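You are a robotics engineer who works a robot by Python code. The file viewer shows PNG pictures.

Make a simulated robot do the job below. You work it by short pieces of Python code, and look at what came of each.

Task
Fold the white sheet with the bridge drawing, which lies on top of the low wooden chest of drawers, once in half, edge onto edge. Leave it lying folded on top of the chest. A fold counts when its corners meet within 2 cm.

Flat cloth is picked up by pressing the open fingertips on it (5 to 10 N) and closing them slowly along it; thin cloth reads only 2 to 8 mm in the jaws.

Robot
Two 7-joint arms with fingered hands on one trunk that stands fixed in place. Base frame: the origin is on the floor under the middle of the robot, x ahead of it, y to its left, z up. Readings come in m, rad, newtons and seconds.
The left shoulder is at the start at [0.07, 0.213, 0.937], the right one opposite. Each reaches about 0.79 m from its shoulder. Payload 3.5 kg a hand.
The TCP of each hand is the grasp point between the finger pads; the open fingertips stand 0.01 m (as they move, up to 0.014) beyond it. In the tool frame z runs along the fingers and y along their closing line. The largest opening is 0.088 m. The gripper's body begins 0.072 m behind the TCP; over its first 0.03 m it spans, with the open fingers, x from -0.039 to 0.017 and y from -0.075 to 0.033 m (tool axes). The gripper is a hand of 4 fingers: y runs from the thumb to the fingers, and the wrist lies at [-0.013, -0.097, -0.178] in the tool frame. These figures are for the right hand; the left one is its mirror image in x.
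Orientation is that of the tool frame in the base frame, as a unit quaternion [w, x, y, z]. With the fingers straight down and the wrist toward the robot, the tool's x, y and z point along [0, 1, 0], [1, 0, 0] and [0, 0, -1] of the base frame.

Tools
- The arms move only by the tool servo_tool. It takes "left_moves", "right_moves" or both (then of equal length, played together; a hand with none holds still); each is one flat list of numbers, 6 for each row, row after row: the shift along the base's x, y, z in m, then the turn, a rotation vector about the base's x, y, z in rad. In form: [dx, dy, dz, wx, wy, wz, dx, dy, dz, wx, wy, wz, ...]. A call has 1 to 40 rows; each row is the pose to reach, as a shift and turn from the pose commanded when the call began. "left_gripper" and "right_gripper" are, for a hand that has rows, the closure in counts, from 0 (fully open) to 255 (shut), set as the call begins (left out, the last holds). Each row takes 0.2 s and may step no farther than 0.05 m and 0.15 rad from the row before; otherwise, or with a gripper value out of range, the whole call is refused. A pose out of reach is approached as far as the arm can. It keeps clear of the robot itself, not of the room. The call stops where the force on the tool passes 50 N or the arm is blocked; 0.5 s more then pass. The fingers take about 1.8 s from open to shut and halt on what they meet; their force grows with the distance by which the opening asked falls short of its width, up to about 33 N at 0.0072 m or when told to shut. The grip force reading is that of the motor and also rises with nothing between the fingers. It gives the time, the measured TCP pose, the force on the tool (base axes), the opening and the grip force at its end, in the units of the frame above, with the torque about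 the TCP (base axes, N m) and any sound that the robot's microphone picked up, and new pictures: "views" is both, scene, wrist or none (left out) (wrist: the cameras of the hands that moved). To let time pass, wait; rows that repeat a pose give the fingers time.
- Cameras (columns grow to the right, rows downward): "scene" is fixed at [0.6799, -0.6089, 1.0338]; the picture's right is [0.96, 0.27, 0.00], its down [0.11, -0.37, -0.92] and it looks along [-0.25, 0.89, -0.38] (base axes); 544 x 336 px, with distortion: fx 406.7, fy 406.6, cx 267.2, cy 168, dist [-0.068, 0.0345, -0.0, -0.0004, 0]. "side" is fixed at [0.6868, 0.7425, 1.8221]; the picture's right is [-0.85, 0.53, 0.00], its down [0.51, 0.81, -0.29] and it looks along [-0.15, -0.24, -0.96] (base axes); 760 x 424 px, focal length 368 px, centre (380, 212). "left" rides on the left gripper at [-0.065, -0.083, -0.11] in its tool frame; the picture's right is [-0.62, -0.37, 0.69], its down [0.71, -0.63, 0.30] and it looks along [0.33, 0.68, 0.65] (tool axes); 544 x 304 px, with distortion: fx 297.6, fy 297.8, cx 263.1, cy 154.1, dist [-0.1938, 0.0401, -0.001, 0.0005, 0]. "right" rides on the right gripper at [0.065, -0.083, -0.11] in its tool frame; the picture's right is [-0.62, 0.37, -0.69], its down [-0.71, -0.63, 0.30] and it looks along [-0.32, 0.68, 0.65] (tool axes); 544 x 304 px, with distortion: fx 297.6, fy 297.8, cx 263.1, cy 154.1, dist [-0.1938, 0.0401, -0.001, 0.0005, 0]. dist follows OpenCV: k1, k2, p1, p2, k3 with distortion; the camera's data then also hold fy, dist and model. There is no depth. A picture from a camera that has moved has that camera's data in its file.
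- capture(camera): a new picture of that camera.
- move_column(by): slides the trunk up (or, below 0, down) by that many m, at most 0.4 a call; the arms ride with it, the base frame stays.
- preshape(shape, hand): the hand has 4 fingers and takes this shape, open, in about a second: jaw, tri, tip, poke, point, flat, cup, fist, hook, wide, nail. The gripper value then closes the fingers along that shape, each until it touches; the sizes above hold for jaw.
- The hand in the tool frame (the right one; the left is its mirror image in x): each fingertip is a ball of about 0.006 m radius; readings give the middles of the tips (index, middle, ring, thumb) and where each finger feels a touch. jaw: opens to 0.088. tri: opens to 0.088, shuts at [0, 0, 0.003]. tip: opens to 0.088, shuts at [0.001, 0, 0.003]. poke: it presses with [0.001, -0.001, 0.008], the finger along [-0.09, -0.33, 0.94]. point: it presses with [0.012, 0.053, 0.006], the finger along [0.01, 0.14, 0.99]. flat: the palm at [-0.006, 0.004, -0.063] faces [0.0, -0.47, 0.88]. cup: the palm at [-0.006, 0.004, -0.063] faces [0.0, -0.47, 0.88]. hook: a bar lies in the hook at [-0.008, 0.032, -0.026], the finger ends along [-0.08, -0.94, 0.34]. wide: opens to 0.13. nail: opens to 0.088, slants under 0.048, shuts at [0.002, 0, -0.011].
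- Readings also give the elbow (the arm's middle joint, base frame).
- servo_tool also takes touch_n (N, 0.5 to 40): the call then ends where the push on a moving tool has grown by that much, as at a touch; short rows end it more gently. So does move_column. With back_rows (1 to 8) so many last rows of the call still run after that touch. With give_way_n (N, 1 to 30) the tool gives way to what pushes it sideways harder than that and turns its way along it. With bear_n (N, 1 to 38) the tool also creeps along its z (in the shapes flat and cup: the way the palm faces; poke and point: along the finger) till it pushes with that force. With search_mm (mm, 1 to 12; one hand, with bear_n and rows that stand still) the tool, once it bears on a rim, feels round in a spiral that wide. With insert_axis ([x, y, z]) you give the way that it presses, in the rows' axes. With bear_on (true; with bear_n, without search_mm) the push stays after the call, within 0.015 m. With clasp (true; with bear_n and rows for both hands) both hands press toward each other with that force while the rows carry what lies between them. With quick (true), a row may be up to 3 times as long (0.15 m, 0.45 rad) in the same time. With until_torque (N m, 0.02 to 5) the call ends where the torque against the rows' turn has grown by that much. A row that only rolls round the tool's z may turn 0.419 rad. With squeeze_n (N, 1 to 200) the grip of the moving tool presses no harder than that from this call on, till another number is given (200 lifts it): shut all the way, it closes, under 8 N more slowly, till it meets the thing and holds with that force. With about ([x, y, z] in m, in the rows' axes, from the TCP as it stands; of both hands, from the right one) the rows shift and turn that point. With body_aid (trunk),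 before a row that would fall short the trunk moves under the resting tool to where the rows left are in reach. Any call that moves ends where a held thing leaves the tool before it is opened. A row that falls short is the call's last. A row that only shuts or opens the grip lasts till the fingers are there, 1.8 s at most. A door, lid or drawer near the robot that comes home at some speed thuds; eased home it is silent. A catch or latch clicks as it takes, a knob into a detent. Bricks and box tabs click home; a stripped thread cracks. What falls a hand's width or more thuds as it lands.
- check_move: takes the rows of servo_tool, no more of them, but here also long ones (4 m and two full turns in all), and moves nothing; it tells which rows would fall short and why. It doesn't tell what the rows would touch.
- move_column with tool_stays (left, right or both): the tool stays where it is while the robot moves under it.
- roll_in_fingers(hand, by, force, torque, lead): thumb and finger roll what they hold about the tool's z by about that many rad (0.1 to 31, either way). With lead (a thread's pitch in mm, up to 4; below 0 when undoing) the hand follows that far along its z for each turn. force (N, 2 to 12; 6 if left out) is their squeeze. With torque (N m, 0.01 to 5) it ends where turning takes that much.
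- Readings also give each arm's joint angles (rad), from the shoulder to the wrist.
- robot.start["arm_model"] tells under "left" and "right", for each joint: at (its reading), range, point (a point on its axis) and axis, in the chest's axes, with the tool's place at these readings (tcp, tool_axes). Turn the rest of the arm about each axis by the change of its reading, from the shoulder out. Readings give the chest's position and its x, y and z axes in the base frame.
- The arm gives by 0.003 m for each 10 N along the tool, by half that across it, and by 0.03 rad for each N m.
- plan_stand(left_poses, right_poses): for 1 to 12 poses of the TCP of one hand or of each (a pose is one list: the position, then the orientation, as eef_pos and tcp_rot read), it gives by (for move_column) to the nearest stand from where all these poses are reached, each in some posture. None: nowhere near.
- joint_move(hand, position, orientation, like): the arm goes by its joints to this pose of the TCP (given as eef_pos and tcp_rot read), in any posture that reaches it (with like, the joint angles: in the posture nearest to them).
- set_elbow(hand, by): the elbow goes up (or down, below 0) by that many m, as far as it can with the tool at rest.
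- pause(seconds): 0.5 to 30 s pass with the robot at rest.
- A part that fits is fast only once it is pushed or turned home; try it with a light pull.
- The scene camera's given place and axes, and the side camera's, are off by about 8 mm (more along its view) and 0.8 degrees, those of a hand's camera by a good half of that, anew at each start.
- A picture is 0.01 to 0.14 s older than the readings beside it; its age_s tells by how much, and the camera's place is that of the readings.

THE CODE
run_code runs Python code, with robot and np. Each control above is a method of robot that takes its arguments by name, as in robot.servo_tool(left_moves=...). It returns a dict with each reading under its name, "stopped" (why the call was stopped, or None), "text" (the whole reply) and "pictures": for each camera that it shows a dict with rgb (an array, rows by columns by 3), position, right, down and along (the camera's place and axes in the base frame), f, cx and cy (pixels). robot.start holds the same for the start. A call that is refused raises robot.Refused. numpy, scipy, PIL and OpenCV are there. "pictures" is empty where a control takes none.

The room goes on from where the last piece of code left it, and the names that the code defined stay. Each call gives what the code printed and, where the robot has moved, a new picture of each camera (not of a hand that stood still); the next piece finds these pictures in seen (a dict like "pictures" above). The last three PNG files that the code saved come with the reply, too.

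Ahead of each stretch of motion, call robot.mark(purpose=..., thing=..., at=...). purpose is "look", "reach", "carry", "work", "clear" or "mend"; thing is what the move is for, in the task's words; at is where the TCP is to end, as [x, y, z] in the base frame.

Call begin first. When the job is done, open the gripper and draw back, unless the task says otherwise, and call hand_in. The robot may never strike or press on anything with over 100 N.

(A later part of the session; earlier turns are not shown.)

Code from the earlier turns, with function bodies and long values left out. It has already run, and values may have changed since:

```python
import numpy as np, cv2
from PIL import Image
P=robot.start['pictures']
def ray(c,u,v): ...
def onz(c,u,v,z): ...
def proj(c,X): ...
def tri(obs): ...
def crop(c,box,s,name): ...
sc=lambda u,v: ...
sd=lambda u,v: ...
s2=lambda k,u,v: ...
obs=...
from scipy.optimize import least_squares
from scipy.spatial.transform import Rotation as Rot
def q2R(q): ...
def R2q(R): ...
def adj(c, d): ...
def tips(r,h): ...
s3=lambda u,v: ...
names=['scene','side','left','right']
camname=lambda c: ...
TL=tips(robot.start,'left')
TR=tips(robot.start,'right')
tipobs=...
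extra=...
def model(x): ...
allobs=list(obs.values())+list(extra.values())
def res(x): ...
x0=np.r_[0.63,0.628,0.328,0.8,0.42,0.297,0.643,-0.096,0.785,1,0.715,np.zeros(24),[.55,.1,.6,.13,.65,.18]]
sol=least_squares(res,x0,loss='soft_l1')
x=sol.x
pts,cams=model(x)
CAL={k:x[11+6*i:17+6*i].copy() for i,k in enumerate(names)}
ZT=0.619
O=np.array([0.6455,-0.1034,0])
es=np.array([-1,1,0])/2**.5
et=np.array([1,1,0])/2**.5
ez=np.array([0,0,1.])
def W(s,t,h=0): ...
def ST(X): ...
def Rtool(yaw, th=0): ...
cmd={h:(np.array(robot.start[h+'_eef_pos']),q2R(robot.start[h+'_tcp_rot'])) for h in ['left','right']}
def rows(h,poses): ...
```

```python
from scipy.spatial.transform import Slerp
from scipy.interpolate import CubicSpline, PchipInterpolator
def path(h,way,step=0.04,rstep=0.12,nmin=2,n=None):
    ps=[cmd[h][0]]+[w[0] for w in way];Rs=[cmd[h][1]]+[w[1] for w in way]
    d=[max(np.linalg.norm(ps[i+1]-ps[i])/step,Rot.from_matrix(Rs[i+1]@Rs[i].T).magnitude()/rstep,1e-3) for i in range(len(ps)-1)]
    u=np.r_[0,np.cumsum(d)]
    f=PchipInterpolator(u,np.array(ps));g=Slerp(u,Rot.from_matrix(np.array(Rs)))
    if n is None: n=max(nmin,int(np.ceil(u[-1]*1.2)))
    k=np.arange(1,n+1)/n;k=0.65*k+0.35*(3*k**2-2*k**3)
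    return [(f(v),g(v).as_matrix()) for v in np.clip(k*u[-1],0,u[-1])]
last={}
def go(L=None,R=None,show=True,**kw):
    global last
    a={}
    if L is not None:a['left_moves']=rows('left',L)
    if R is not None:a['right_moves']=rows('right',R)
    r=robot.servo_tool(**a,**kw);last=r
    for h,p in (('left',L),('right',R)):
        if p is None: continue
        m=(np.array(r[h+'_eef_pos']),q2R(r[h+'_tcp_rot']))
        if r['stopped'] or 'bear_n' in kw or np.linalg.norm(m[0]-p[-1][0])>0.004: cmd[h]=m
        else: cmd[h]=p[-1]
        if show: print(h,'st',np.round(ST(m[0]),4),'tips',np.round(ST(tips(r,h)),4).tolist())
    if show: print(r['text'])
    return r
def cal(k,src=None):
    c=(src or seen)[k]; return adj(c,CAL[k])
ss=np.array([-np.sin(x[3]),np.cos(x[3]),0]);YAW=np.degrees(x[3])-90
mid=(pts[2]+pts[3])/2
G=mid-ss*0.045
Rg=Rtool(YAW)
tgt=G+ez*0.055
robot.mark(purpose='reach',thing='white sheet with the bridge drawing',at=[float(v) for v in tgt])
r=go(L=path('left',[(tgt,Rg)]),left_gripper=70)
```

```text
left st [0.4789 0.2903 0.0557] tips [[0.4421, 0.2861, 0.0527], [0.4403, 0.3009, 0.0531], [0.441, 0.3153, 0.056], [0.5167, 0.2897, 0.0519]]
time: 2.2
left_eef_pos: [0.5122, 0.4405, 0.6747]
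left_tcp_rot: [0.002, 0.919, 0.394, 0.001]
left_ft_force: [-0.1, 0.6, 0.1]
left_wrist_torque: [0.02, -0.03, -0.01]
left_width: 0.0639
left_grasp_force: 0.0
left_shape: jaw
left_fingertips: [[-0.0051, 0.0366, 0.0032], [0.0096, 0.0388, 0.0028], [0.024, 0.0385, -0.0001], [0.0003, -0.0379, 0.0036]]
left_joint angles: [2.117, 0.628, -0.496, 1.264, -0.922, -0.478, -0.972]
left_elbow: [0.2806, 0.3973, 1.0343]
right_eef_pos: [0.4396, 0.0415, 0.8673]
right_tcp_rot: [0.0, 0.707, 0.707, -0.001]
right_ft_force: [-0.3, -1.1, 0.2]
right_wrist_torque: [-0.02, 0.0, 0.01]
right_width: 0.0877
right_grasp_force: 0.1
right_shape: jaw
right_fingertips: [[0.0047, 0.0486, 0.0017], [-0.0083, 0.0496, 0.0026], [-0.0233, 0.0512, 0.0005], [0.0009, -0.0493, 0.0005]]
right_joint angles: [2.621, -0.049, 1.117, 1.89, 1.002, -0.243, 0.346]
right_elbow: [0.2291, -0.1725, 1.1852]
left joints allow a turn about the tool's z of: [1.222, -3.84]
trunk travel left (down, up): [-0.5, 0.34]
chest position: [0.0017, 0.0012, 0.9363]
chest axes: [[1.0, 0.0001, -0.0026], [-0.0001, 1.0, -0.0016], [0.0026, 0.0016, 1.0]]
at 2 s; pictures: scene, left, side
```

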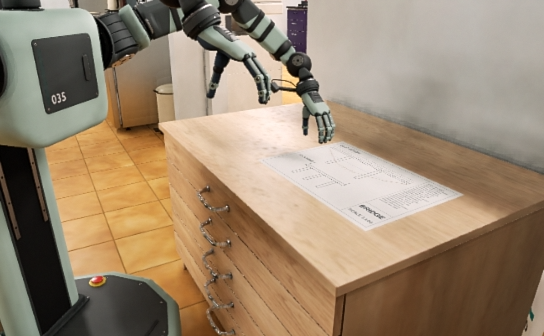

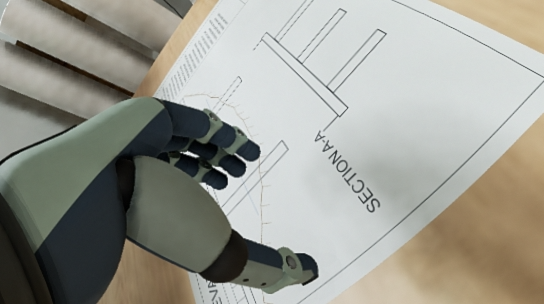

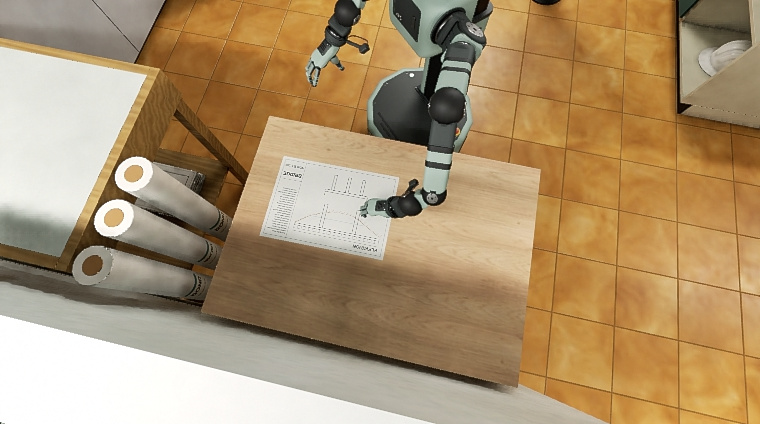

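```python
def overlay(c,name,lines=(),points=(),s=3,box=None):
    im=cv2.resize(c['rgb'],None,fx=s,fy=s,interpolation=cv2.INTER_CUBIC)
    def ok(X):
        v=X-c['position'];d=v@c['along'];return d>0.02 and np.linalg.norm(v)/d<1.9
    for a,b in lines:
        Xs=[a+(b-a)*k for k in np.linspace(0,1,60)];Xs=[X for X in Xs if ok(X)]
        if Xs:
            for u,v in proj(c,np.array(Xs)): cv2.circle(im,(int((u+.5)*s),int((v+.5)*s)),1,(255,0,0),-1)
    for X in points:
        if ok(X):
            u,v=proj(c,X)[0];cv2.circle(im,(int((u+.5)*s),int((v+.5)*s)),5,(0,200,0),2)
    if box: im=im[box[1]*s:box[3]*s,box[0]*s:box[2]*s]
    Image.fromarray(im).save(name)
T=tips(r,'left');T0=T.copy();T0[:,2]=ZT
overlay(cal('left'),'o.png',[(pts[i],pts[(i+1)%4]) for i in range(4)],list(T)+list(T0))
L1=dict(seen['left'])
```

```text
at 2 s; pictures: o.png
```

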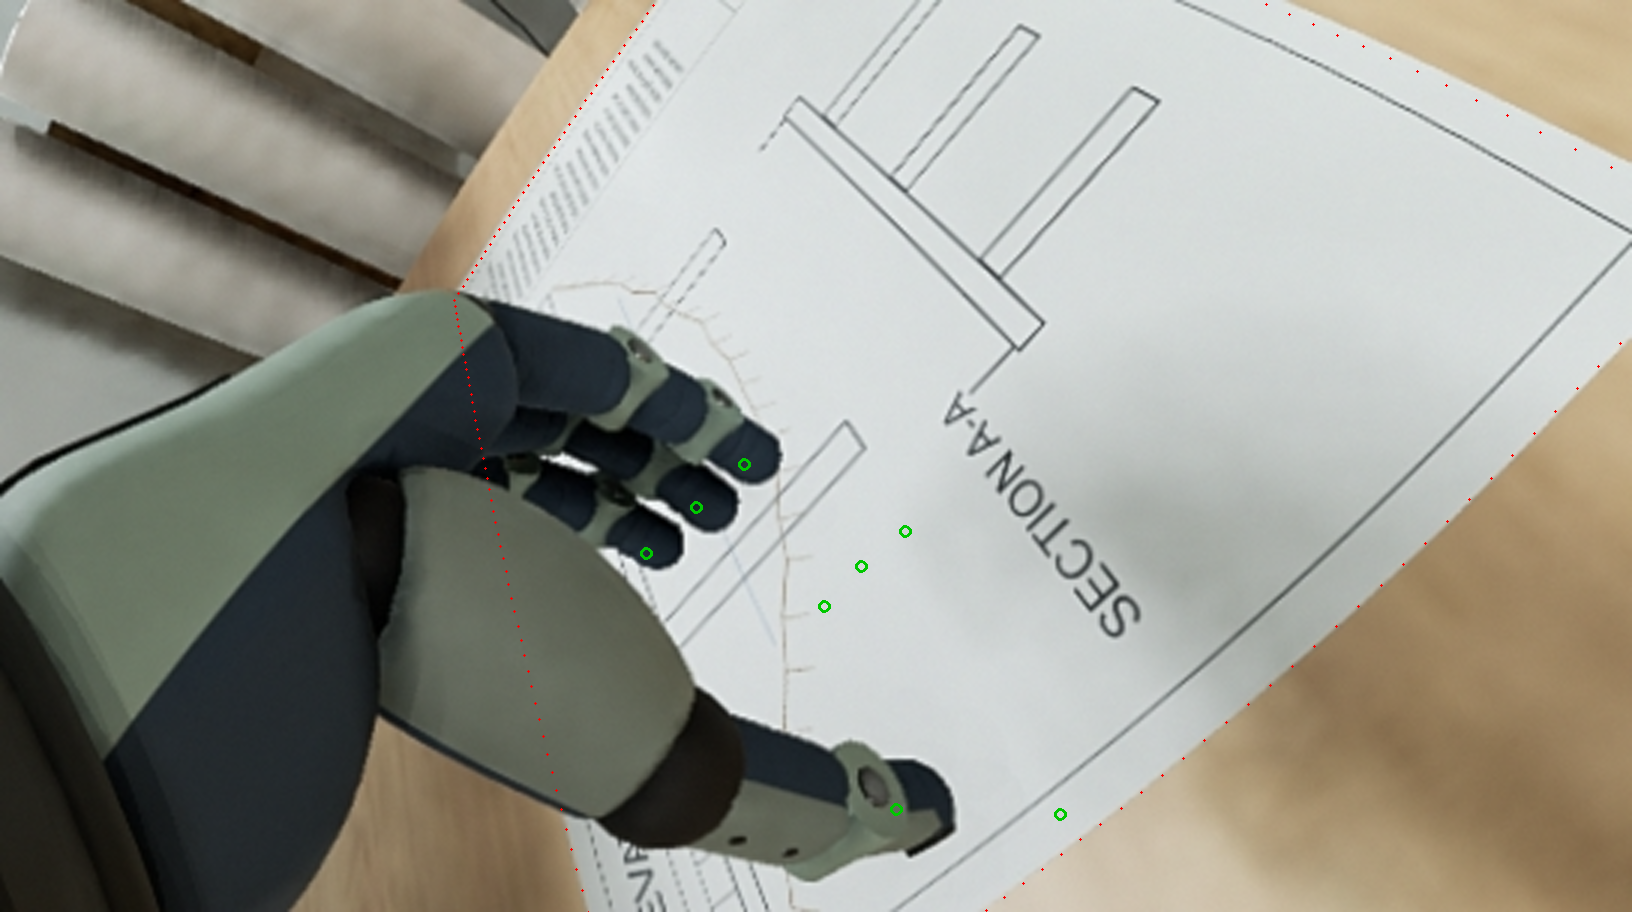

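```python
G2=G-ss*0.002-et*0.004
robot.mark(purpose='reach',thing='white sheet with the bridge drawing',at=[float(v) for v in G2+ez*0.008])
r=go(L=[(G2+ez*h,Rg) for h in [0.04,0.028,0.02,0.015,0.012,0.009,0.006,0.003,0.0]],touch_n=3)
```

```text
left st [0.4748 0.2843 0.0111] tips [[0.438, 0.2801, 0.0081], [0.4362, 0.2948, 0.0085], [0.4369, 0.3092, 0.0114], [0.5126, 0.2836, 0.0073]]
time: 5.0
left_eef_pos: [0.5108, 0.4333, 0.6301]
left_tcp_rot: [0.002, 0.919, 0.394, 0.001]
left_ft_force: [0.9, 0.2, 0.0]
left_wrist_torque: [-0.04, -0.05, 0.02]
left_width: 0.0638
left_grasp_force: 0.0
left_shape: jaw
left_fingertips: [[-0.0051, 0.0366, 0.0032], [0.0096, 0.0388, 0.0028], [0.024, 0.0385, -0.0001], [0.0003, -0.0379, 0.0036]]
left_joint angles: [1.988, 0.644, -0.429, 1.229, -0.909, -0.412, -1.004]
left_elbow: [0.2893, 0.4008, 1.005]
right_eef_pos: [0.4387, 0.0436, 0.8679]
right_tcp_rot: [0.0, 0.707, 0.707, -0.001]
right_ft_force: [-0.4, 0.9, 0.7]
right_wrist_torque: [0.01, 0.01, 0.02]
right_width: 0.0877
right_grasp_force: 0.1
right_shape: jaw
right_fingertips: [[0.0047, 0.0486, 0.0017], [-0.0083, 0.0496, 0.0026], [-0.0233, 0.0512, 0.0005], [0.0009, -0.0493, 0.0005]]
right_joint angles: [2.62, -0.052, 1.117, 1.888, 1.002, -0.243, 0.347]
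right_elbow: [0.2291, -0.1725, 1.1852]
left joints allow a turn about the tool's z of: [1.047, -3.84]
trunk travel left (down, up): [-0.5, 0.34]
chest position: [0.0023, 0.0009, 0.9371]
chest axes: [[1.0, 0.0, -0.0028], [0.0, 1.0, -0.0018], [0.0028, 0.0018, 1.0]]
stopped in row 7 (left hand): the force on the tool changed by as much as was asked; the commanded pose now lies on the row's line, as far along as the tool got
at 5 s; pictures: scene, left, side
```

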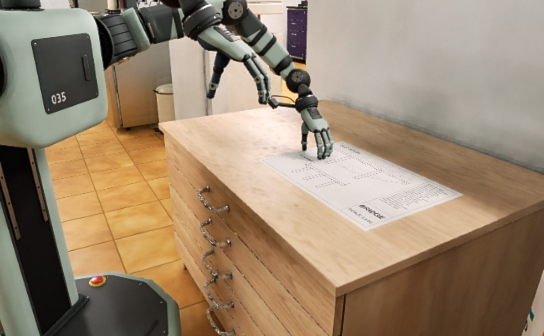

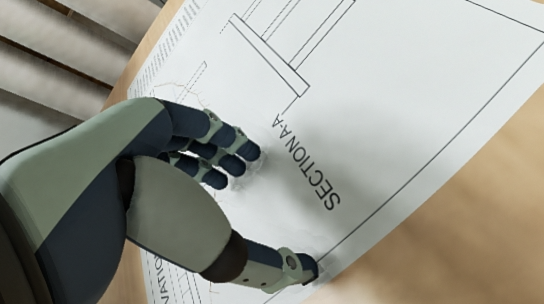

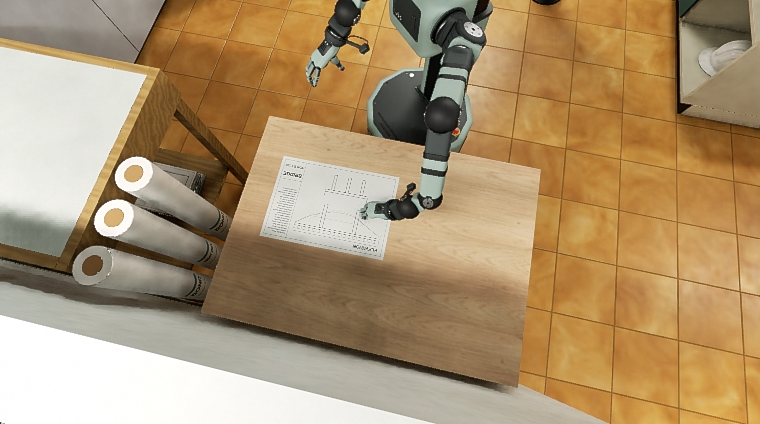

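```python
robot.mark(purpose='work',thing='white sheet with the bridge drawing',at=[float(v) for v in cmd['left'][0]])
r=go(L=[cmd['left']]*3,bear_n=7)
r=go(L=[cmd['left']]*4,bear_n=7,left_gripper=160)
```

```text
left st [0.4733 0.2824 0.011 ] tips [[0.4366, 0.2781, 0.0081], [0.4347, 0.2928, 0.0085], [0.4353, 0.3072, 0.0114], [0.5124, 0.2813, 0.0077]]
time: 5.8
left_eef_pos: [0.5105, 0.431, 0.63]
left_tcp_rot: [0.003, 0.92, 0.392, 0.002]
left_ft_force: [-1.0, -0.5, 6.2]
left_mean force: [0.05, -0.01, 4.07]
left_wrist_torque: [-0.01, -0.1, 0.02]
left_width: 0.0636
left_grasp_force: 0.0
left_shape: jaw
left_fingertips: [[-0.0051, 0.0366, 0.0032], [0.0096, 0.0388, 0.0028], [0.024, 0.0385, -0.0001], [-0.0003, -0.0391, 0.003]]
left_joint angles: [1.983, 0.646, -0.426, 1.225, -0.909, -0.408, -1.005]
left_elbow: [0.288, 0.4012, 1.0041]
right_eef_pos: [0.4383, 0.0432, 0.8683]
right_tcp_rot: [0.0, 0.707, 0.707, -0.001]
right_ft_force: [0.0, 0.1, -0.4]
right_mean force: [0.15, 0.09, 0.0]
right_wrist_torque: [-0.01, 0.0, 0.03]
right_width: 0.0877
right_grasp_force: 0.0
right_shape: jaw
right_fingertips: [[0.0047, 0.0486, 0.0017], [-0.0083, 0.0496, 0.0026], [-0.0233, 0.0512, 0.0005], [0.0009, -0.0493, 0.0005]]
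right_joint angles: [2.62, -0.052, 1.117, 1.888, 1.002, -0.243, 0.347]
right_elbow: [0.2291, -0.1725, 1.1852]
left joints allow a turn about the tool's z of: [1.047, -3.84]
trunk travel left (down, up): [-0.5, 0.34]
chest position: [0.0021, 0.0005, 0.9376]
chest axes: [[1.0, 0.0, -0.0021], [0.0, 1.0, -0.0013], [0.0021, 0.0013, 1.0]]
left st [0.4743 0.2831 0.0076] tips [[0.4642, 0.2794, 0.0071], [0.46, 0.2936, 0.0074], [0.4534, 0.3067, 0.0079], [0.4776, 0.282, 0.0112]]
time: 7.0
left_eef_pos: [0.5103, 0.4322, 0.6266]
left_tcp_rot: [0.001, 0.92, 0.392, -0.001]
left_ft_force: [0.1, 0.0, 3.2]
left_mean force: [-0.31, -0.15, 6.67]
left_wrist_torque: [-0.07, 0.03, -0.09]
left_width: 0.0263
left_grasp_force: 24.2
left_shape: jaw
left_fingertips: [[-0.0039, 0.0101, 0.0005], [0.0102, 0.0145, 0.0002], [0.0231, 0.0214, -0.0003], [-0.0011, -0.0033, -0.0036]]
left_joint angles: [1.981, 0.642, -0.426, 1.225, -0.906, -0.41, -1.004]
left_elbow: [0.2889, 0.4007, 1.0021]
right_eef_pos: [0.4388, 0.0439, 0.8676]
right_tcp_rot: [0.0, 0.707, 0.707, -0.001]
right_ft_force: [-0.1, 0.0, -0.2]
right_mean force: [-0.15, -0.02, -0.11]
right_wrist_torque: [0.03, -0.02, 0.02]
right_width: 0.0877
right_grasp_force: 0.0
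right_shape: jaw
right_fingertips: [[0.0047, 0.0486, 0.0017], [-0.0083, 0.0496, 0.0026], [-0.0233, 0.0512, 0.0005], [0.0009, -0.0493, 0.0005]]
right_joint angles: [2.62, -0.054, 1.117, 1.887, 1.002, -0.243, 0.346]
right_elbow: [0.2246, -0.1692, 1.1827]
left joints allow a turn about the tool's z of: [1.047, -3.84]
trunk travel left (down, up): [-0.5, 0.34]
chest position: [0.0026, 0.001, 0.9373]
chest axes: [[1.0, 0.0, -0.0027], [0.0, 1.0, -0.0019], [0.0027, 0.0019, 1.0]]
at 7 s; pictures: scene, left, side
```

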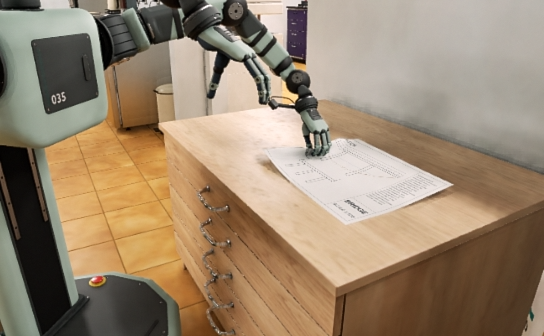

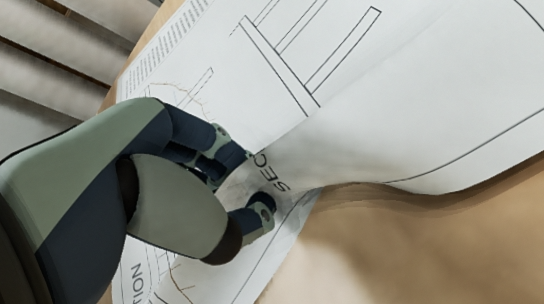

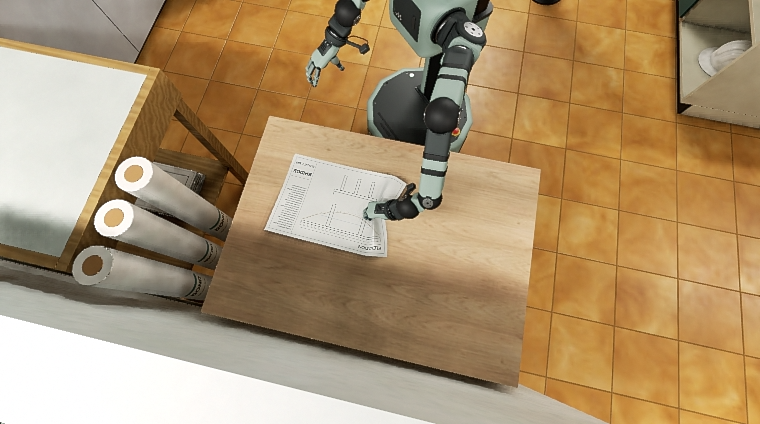

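```python
def look(sb=(230,110,490,260),db=(240,120,500,300),hand='left'):
    crop(seen['scene'],sb,5,'v_scene.png');crop(seen['side'],db,5,'v_side.png')
    if hand: crop(seen[hand],(0,0,544,304),3,'v_hand.png')
look()
```

```text
at 7 s; pictures: v_scene.png, v_side.png, v_hand.png
```

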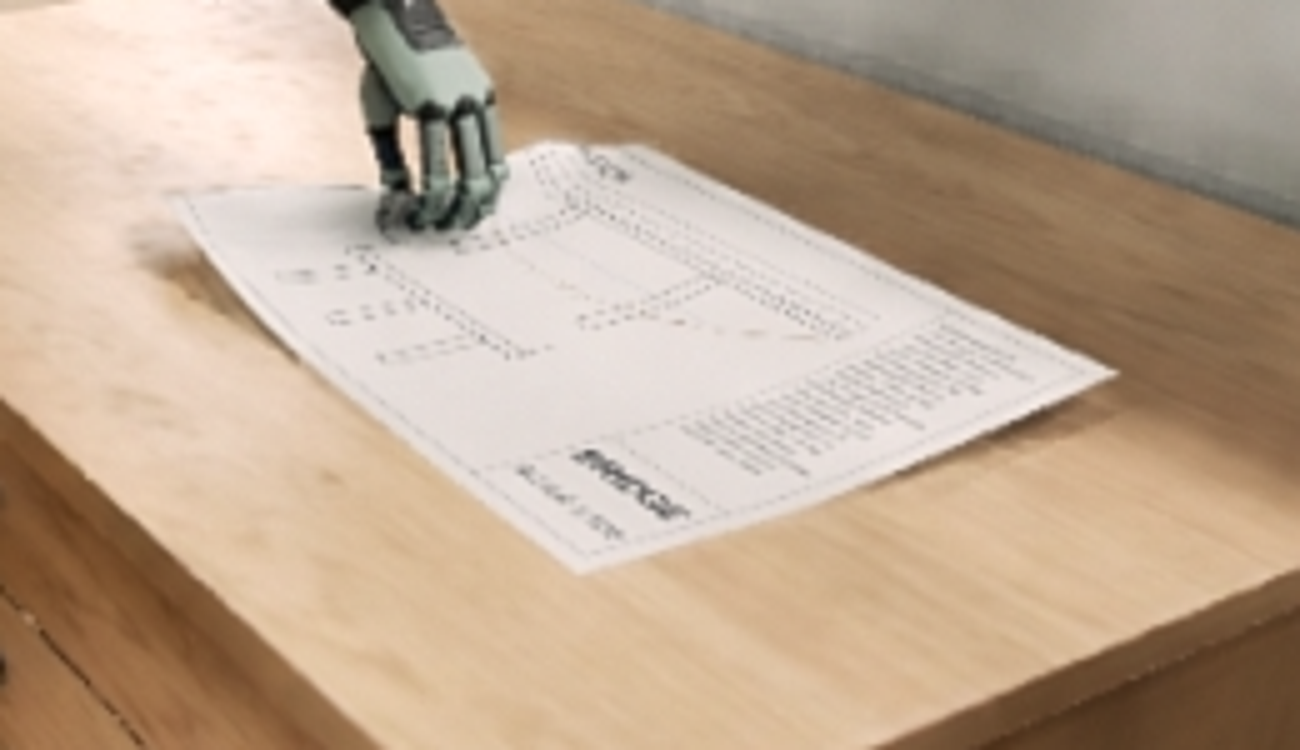

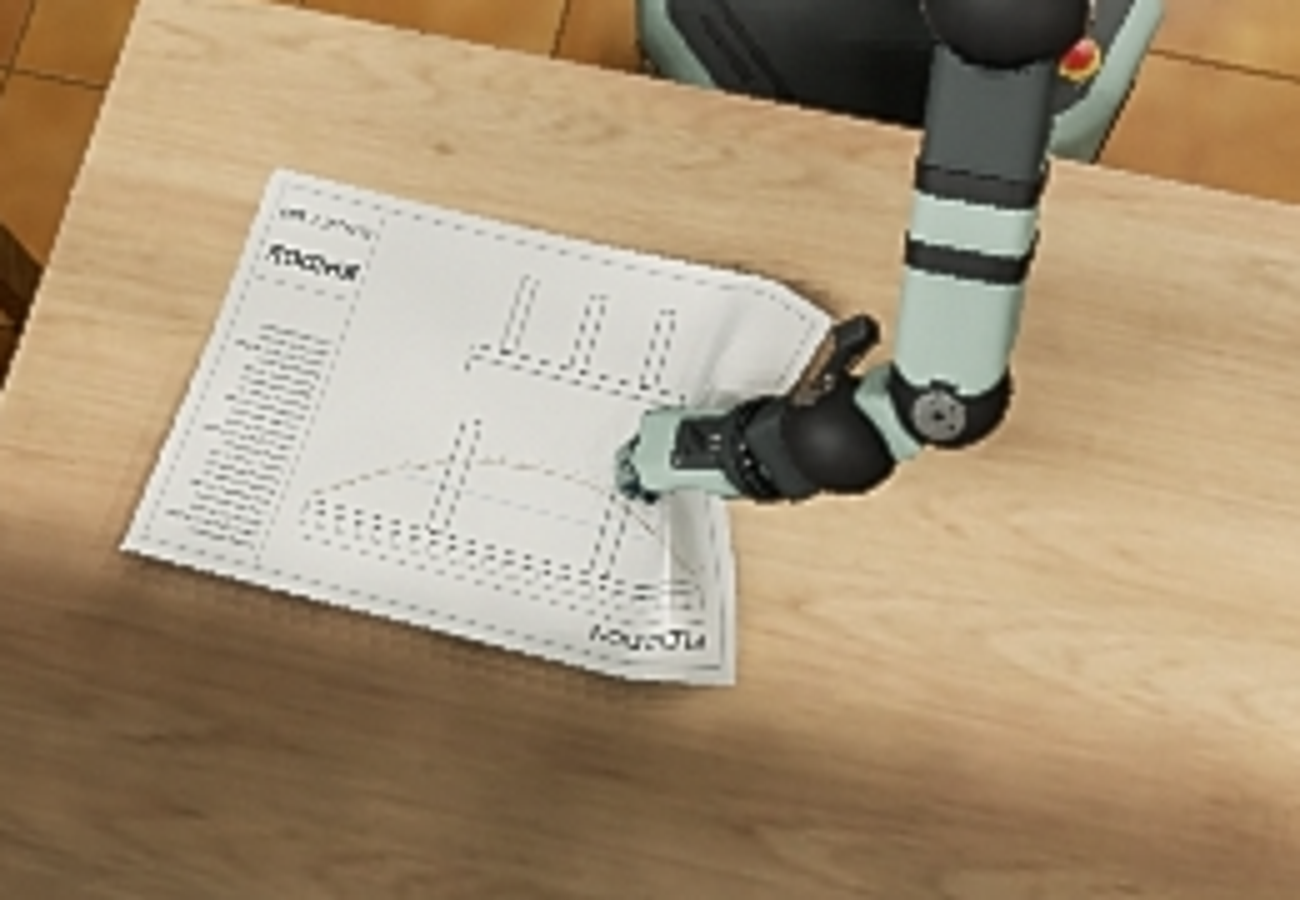

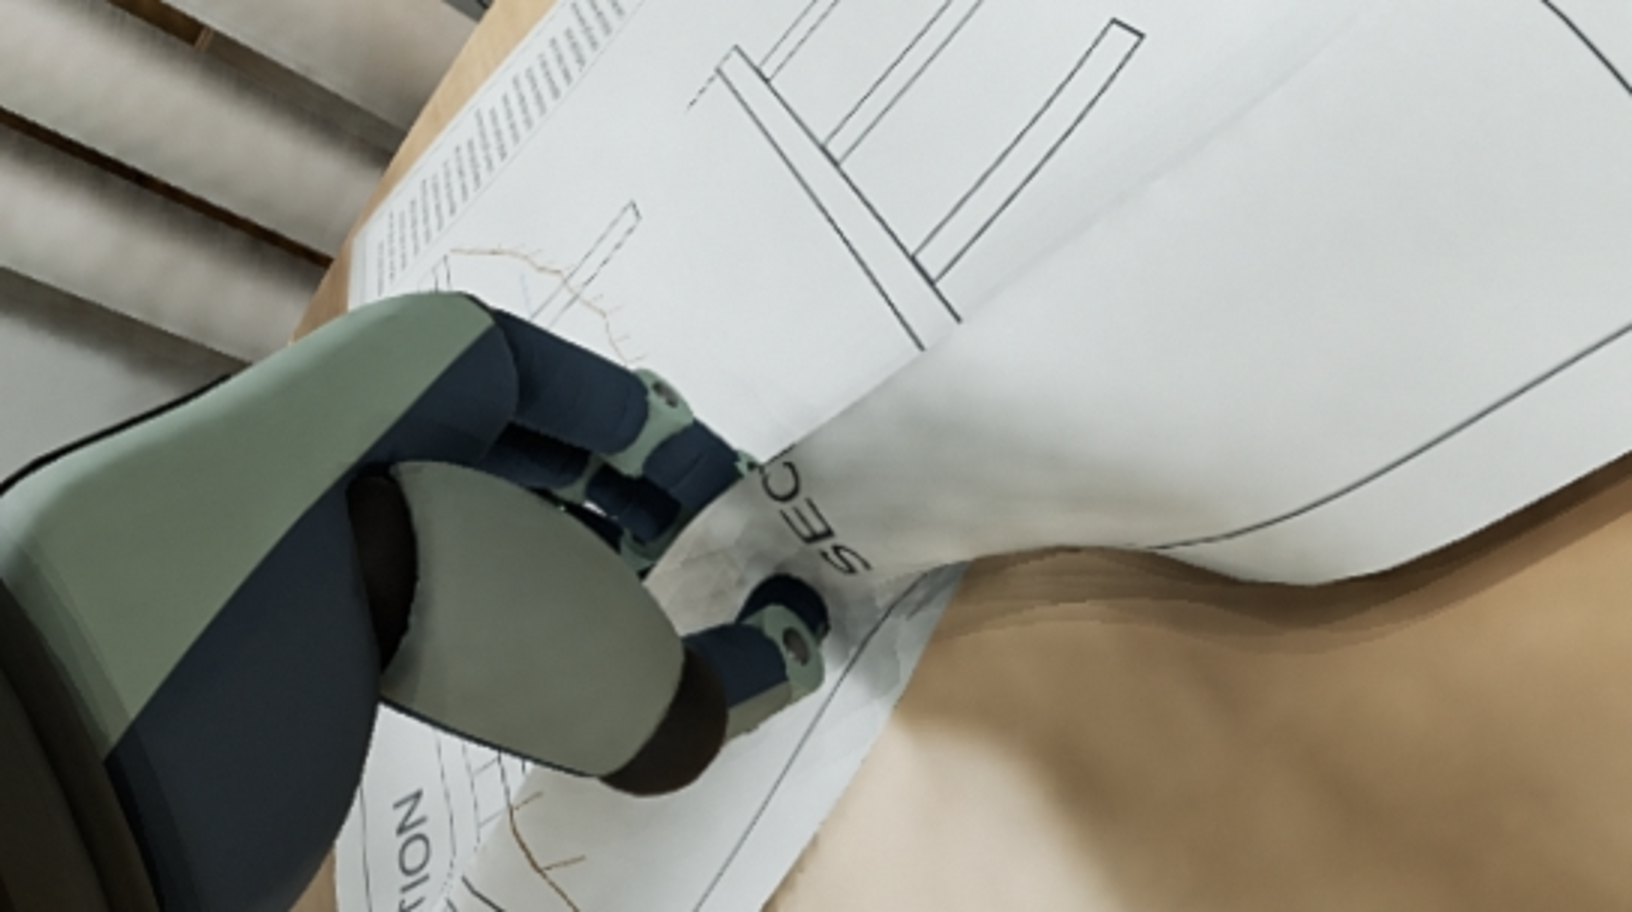

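```python
r=go(L=[cmd['left']]*4,bear_n=4,left_gripper=255,squeeze_n=15)
p=cmd['left'][0]
tgt=p+ez*0.05+es*0.03-et*0.10
robot.mark(purpose='carry',thing='white sheet with the bridge drawing',at=[float(v) for v in tgt])
r=go(L=path('left',[(p+ez*0.02,Rg),(tgt,Rg)],step=0.015))
look()
```

```text
left st [0.474  0.2827 0.0111] tips [[0.4709, 0.2742, 0.0078], [0.4712, 0.2924, 0.0087], [0.474, 0.3069, 0.0094], [0.4824, 0.28, 0.0095]]
time: 10.8
left_eef_pos: [0.5102, 0.4317, 0.6301]
left_tcp_rot: [0.001, 0.92, 0.393, 0.001]
left_ft_force: [0.5, 0.9, 5.0]
left_mean force: [0.54, 0.37, 4.64]
left_wrist_torque: [0.01, 0.05, -0.01]
left_width: 0.0026
left_grasp_force: 15.1
left_shape: jaw
left_fingertips: [[-0.0086, 0.0029, 0.0033], [0.0096, 0.0031, 0.0024], [0.0242, 0.0006, 0.0017], [-0.0025, -0.0084, 0.0016]]
left_joint angles: [1.988, 0.642, -0.429, 1.229, -0.908, -0.41, -1.004]
left_elbow: [0.2869, 0.3999, 1.0062]
right_eef_pos: [0.4384, 0.0434, 0.8682]
right_tcp_rot: [0.0, 0.707, 0.707, -0.001]
right_ft_force: [-0.6, -0.6, 0.1]
right_mean force: [0.0, 0.14, -0.08]
right_wrist_torque: [-0.02, 0.03, 0.05]
right_width: 0.0877
right_grasp_force: 0.2
right_shape: jaw
right_fingertips: [[0.0047, 0.0486, 0.0017], [-0.0083, 0.0496, 0.0026], [-0.0233, 0.0512, 0.0005], [0.0009, -0.0493, 0.0005]]
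right_joint angles: [2.62, -0.052, 1.117, 1.888, 1.002, -0.243, 0.346]
right_elbow: [0.2276, -0.1726, 1.1843]
left joints allow a turn about the tool's z of: [1.047, -3.84]
trunk travel left (down, up): [-0.5, 0.34]
chest position: [0.0024, 0.0008, 0.9375]
chest axes: [[1.0, 0.0, -0.0024], [0.0, 1.0, -0.0015], [0.0024, 0.0015, 1.0]]
left st [0.5054 0.1843 0.0591] tips [[0.5021, 0.1803, 0.0552], [0.5036, 0.1941, 0.0561], [0.5069, 0.2072, 0.0593], [0.5138, 0.185, 0.0564]]
time: 14.0
left_eef_pos: [0.4184, 0.3843, 0.6781]
left_tcp_rot: [0.001, 0.92, 0.393, 0.0]
left_ft_force: [-0.2, -0.5, 0.9]
left_wrist_torque: [-0.02, 0.0, 0.0]
left_width: 0.0
left_grasp_force: 15.1
left_shape: jaw
left_fingertips: [[-0.004, 0.0032, 0.0039], [0.0098, 0.0021, 0.003], [0.023, -0.001, -0.0002], [0.0009, -0.0083, 0.0027]]
left_joint angles: [2.325, 0.463, -0.745, 1.864, -0.96, -0.241, -1.26]
left_elbow: [0.2718, 0.3617, 1.1004]
right_eef_pos: [0.4387, 0.0436, 0.8679]
right_tcp_rot: [0.0, 0.707, 0.707, -0.001]
right_ft_force: [-0.9, 1.0, -0.5]
right_wrist_torque: [0.0, -0.04, 0.02]
right_width: 0.0877
right_grasp_force: 0.0
right_shape: jaw
right_fingertips: [[0.0047, 0.0486, 0.0017], [-0.0083, 0.0496, 0.0026], [-0.0233, 0.0512, 0.0005], [0.0009, -0.0493, 0.0005]]
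right_joint angles: [2.62, -0.052, 1.117, 1.888, 1.002, -0.243, 0.346]
right_elbow: [0.2266, -0.1737, 1.1842]
left joints allow a turn about the tool's z of: [2.618, -5.061]
trunk travel left (down, up): [-0.5, 0.34]
chest position: [0.0026, 0.0009, 0.9375]
chest axes: [[1.0, 0.0, -0.0027], [0.0, 1.0, -0.0017], [0.0027, 0.0017, 1.0]]
at 14 s; pictures: scene, left, side, v_scene.png, v_side.png, v_hand.png
```

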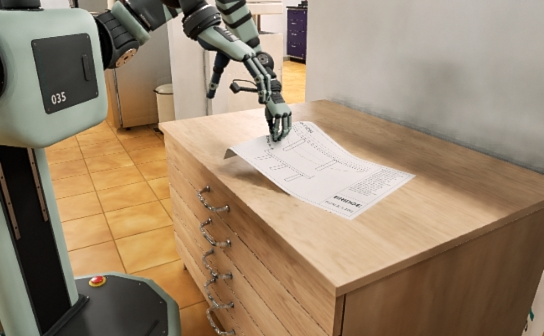

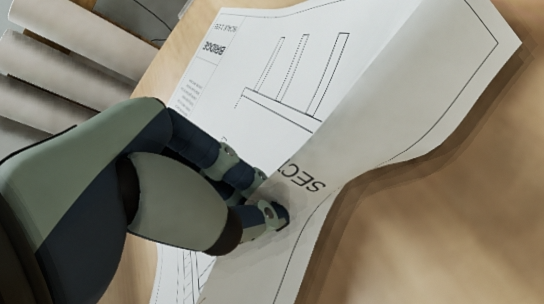

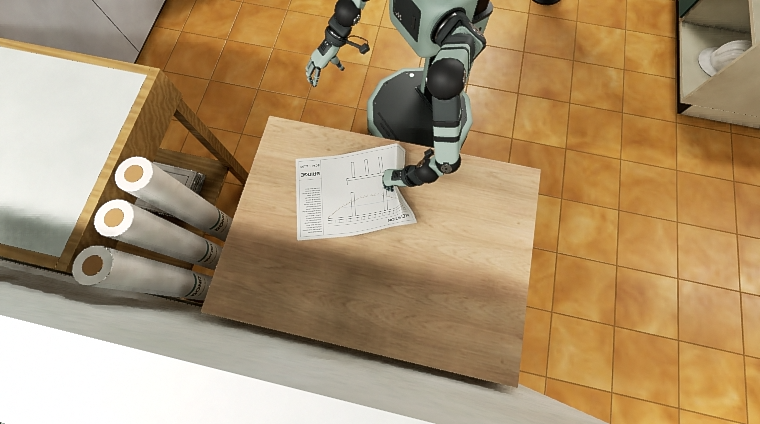

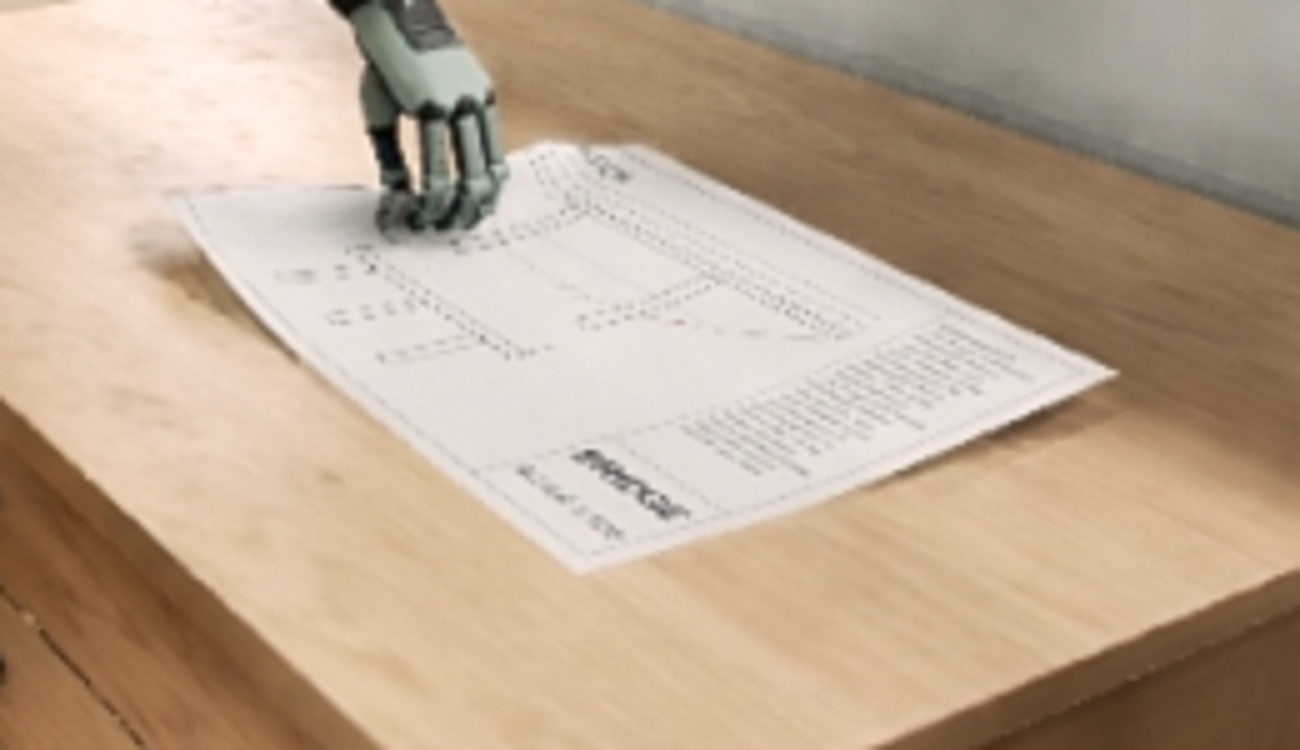

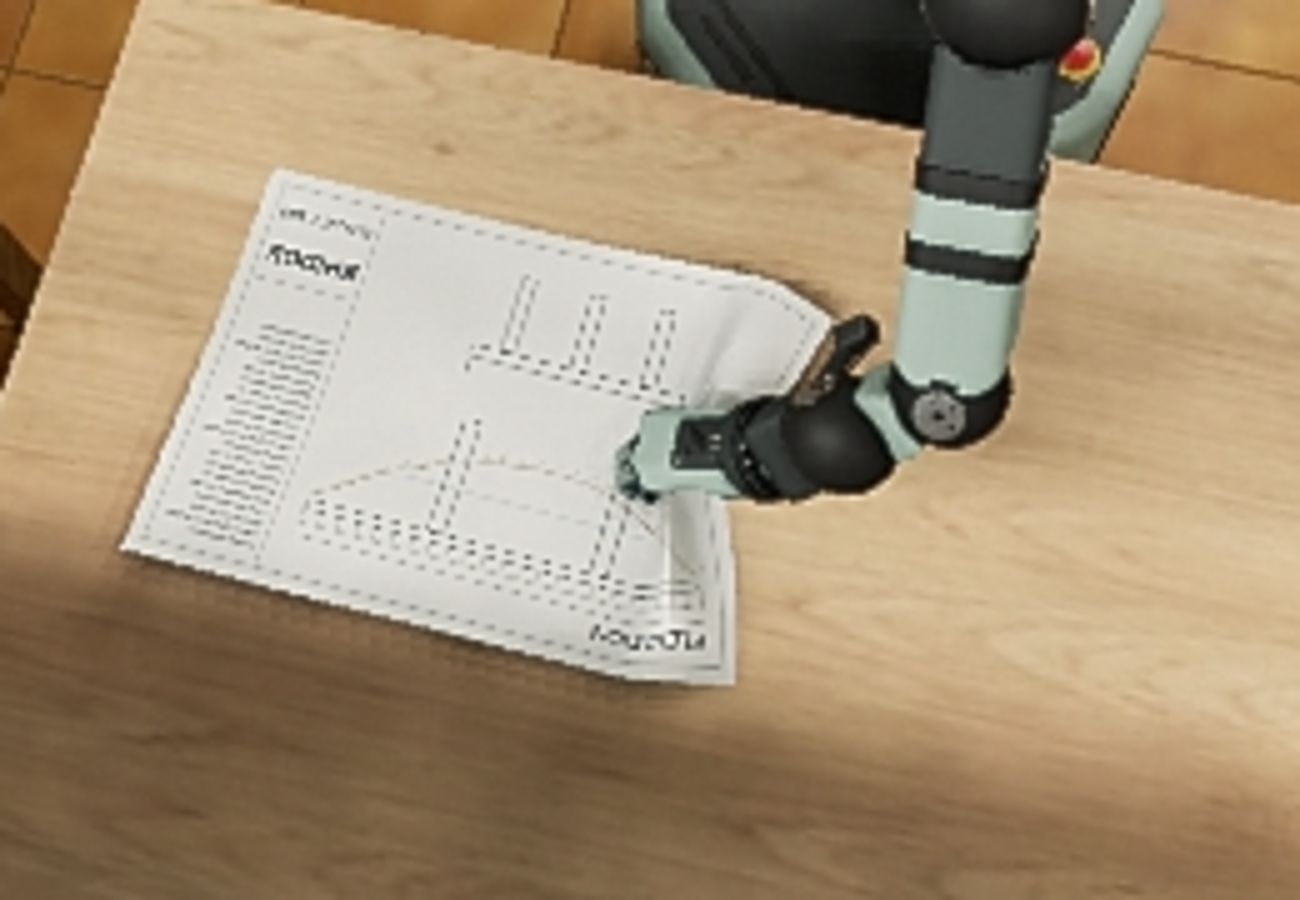

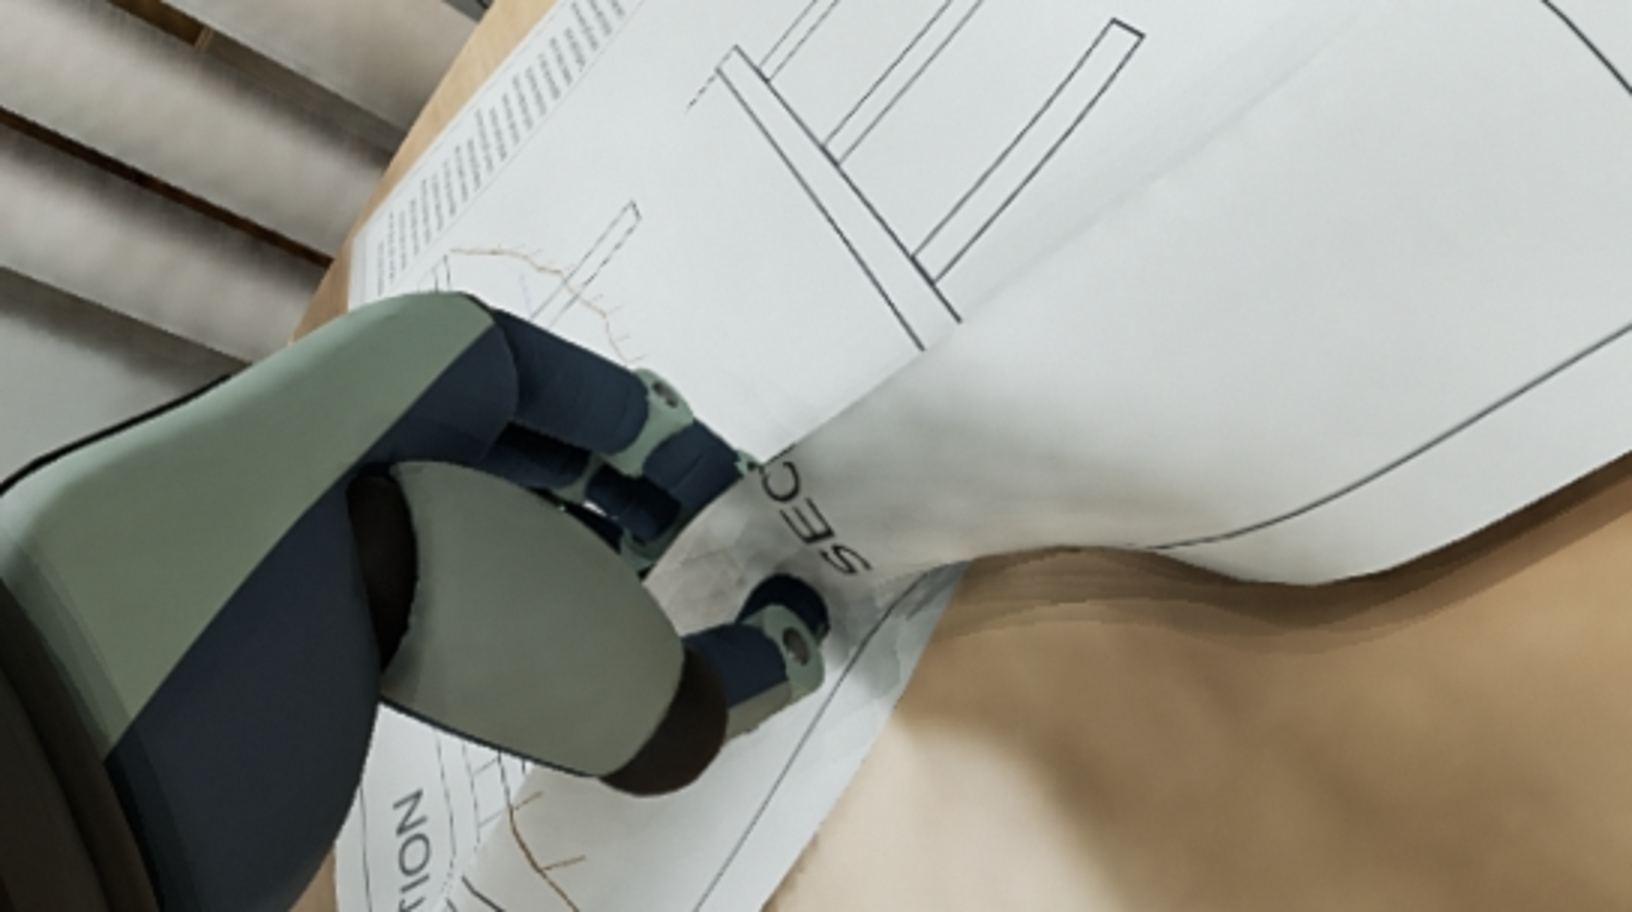

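```python
S1={k:dict(v) for k,v in seen.items()}
look(sb=(200,100,460,250),db=(260,110,480,270))
```

```text
at 14 s; pictures: v_scene.png, v_side.png, v_hand.png
```

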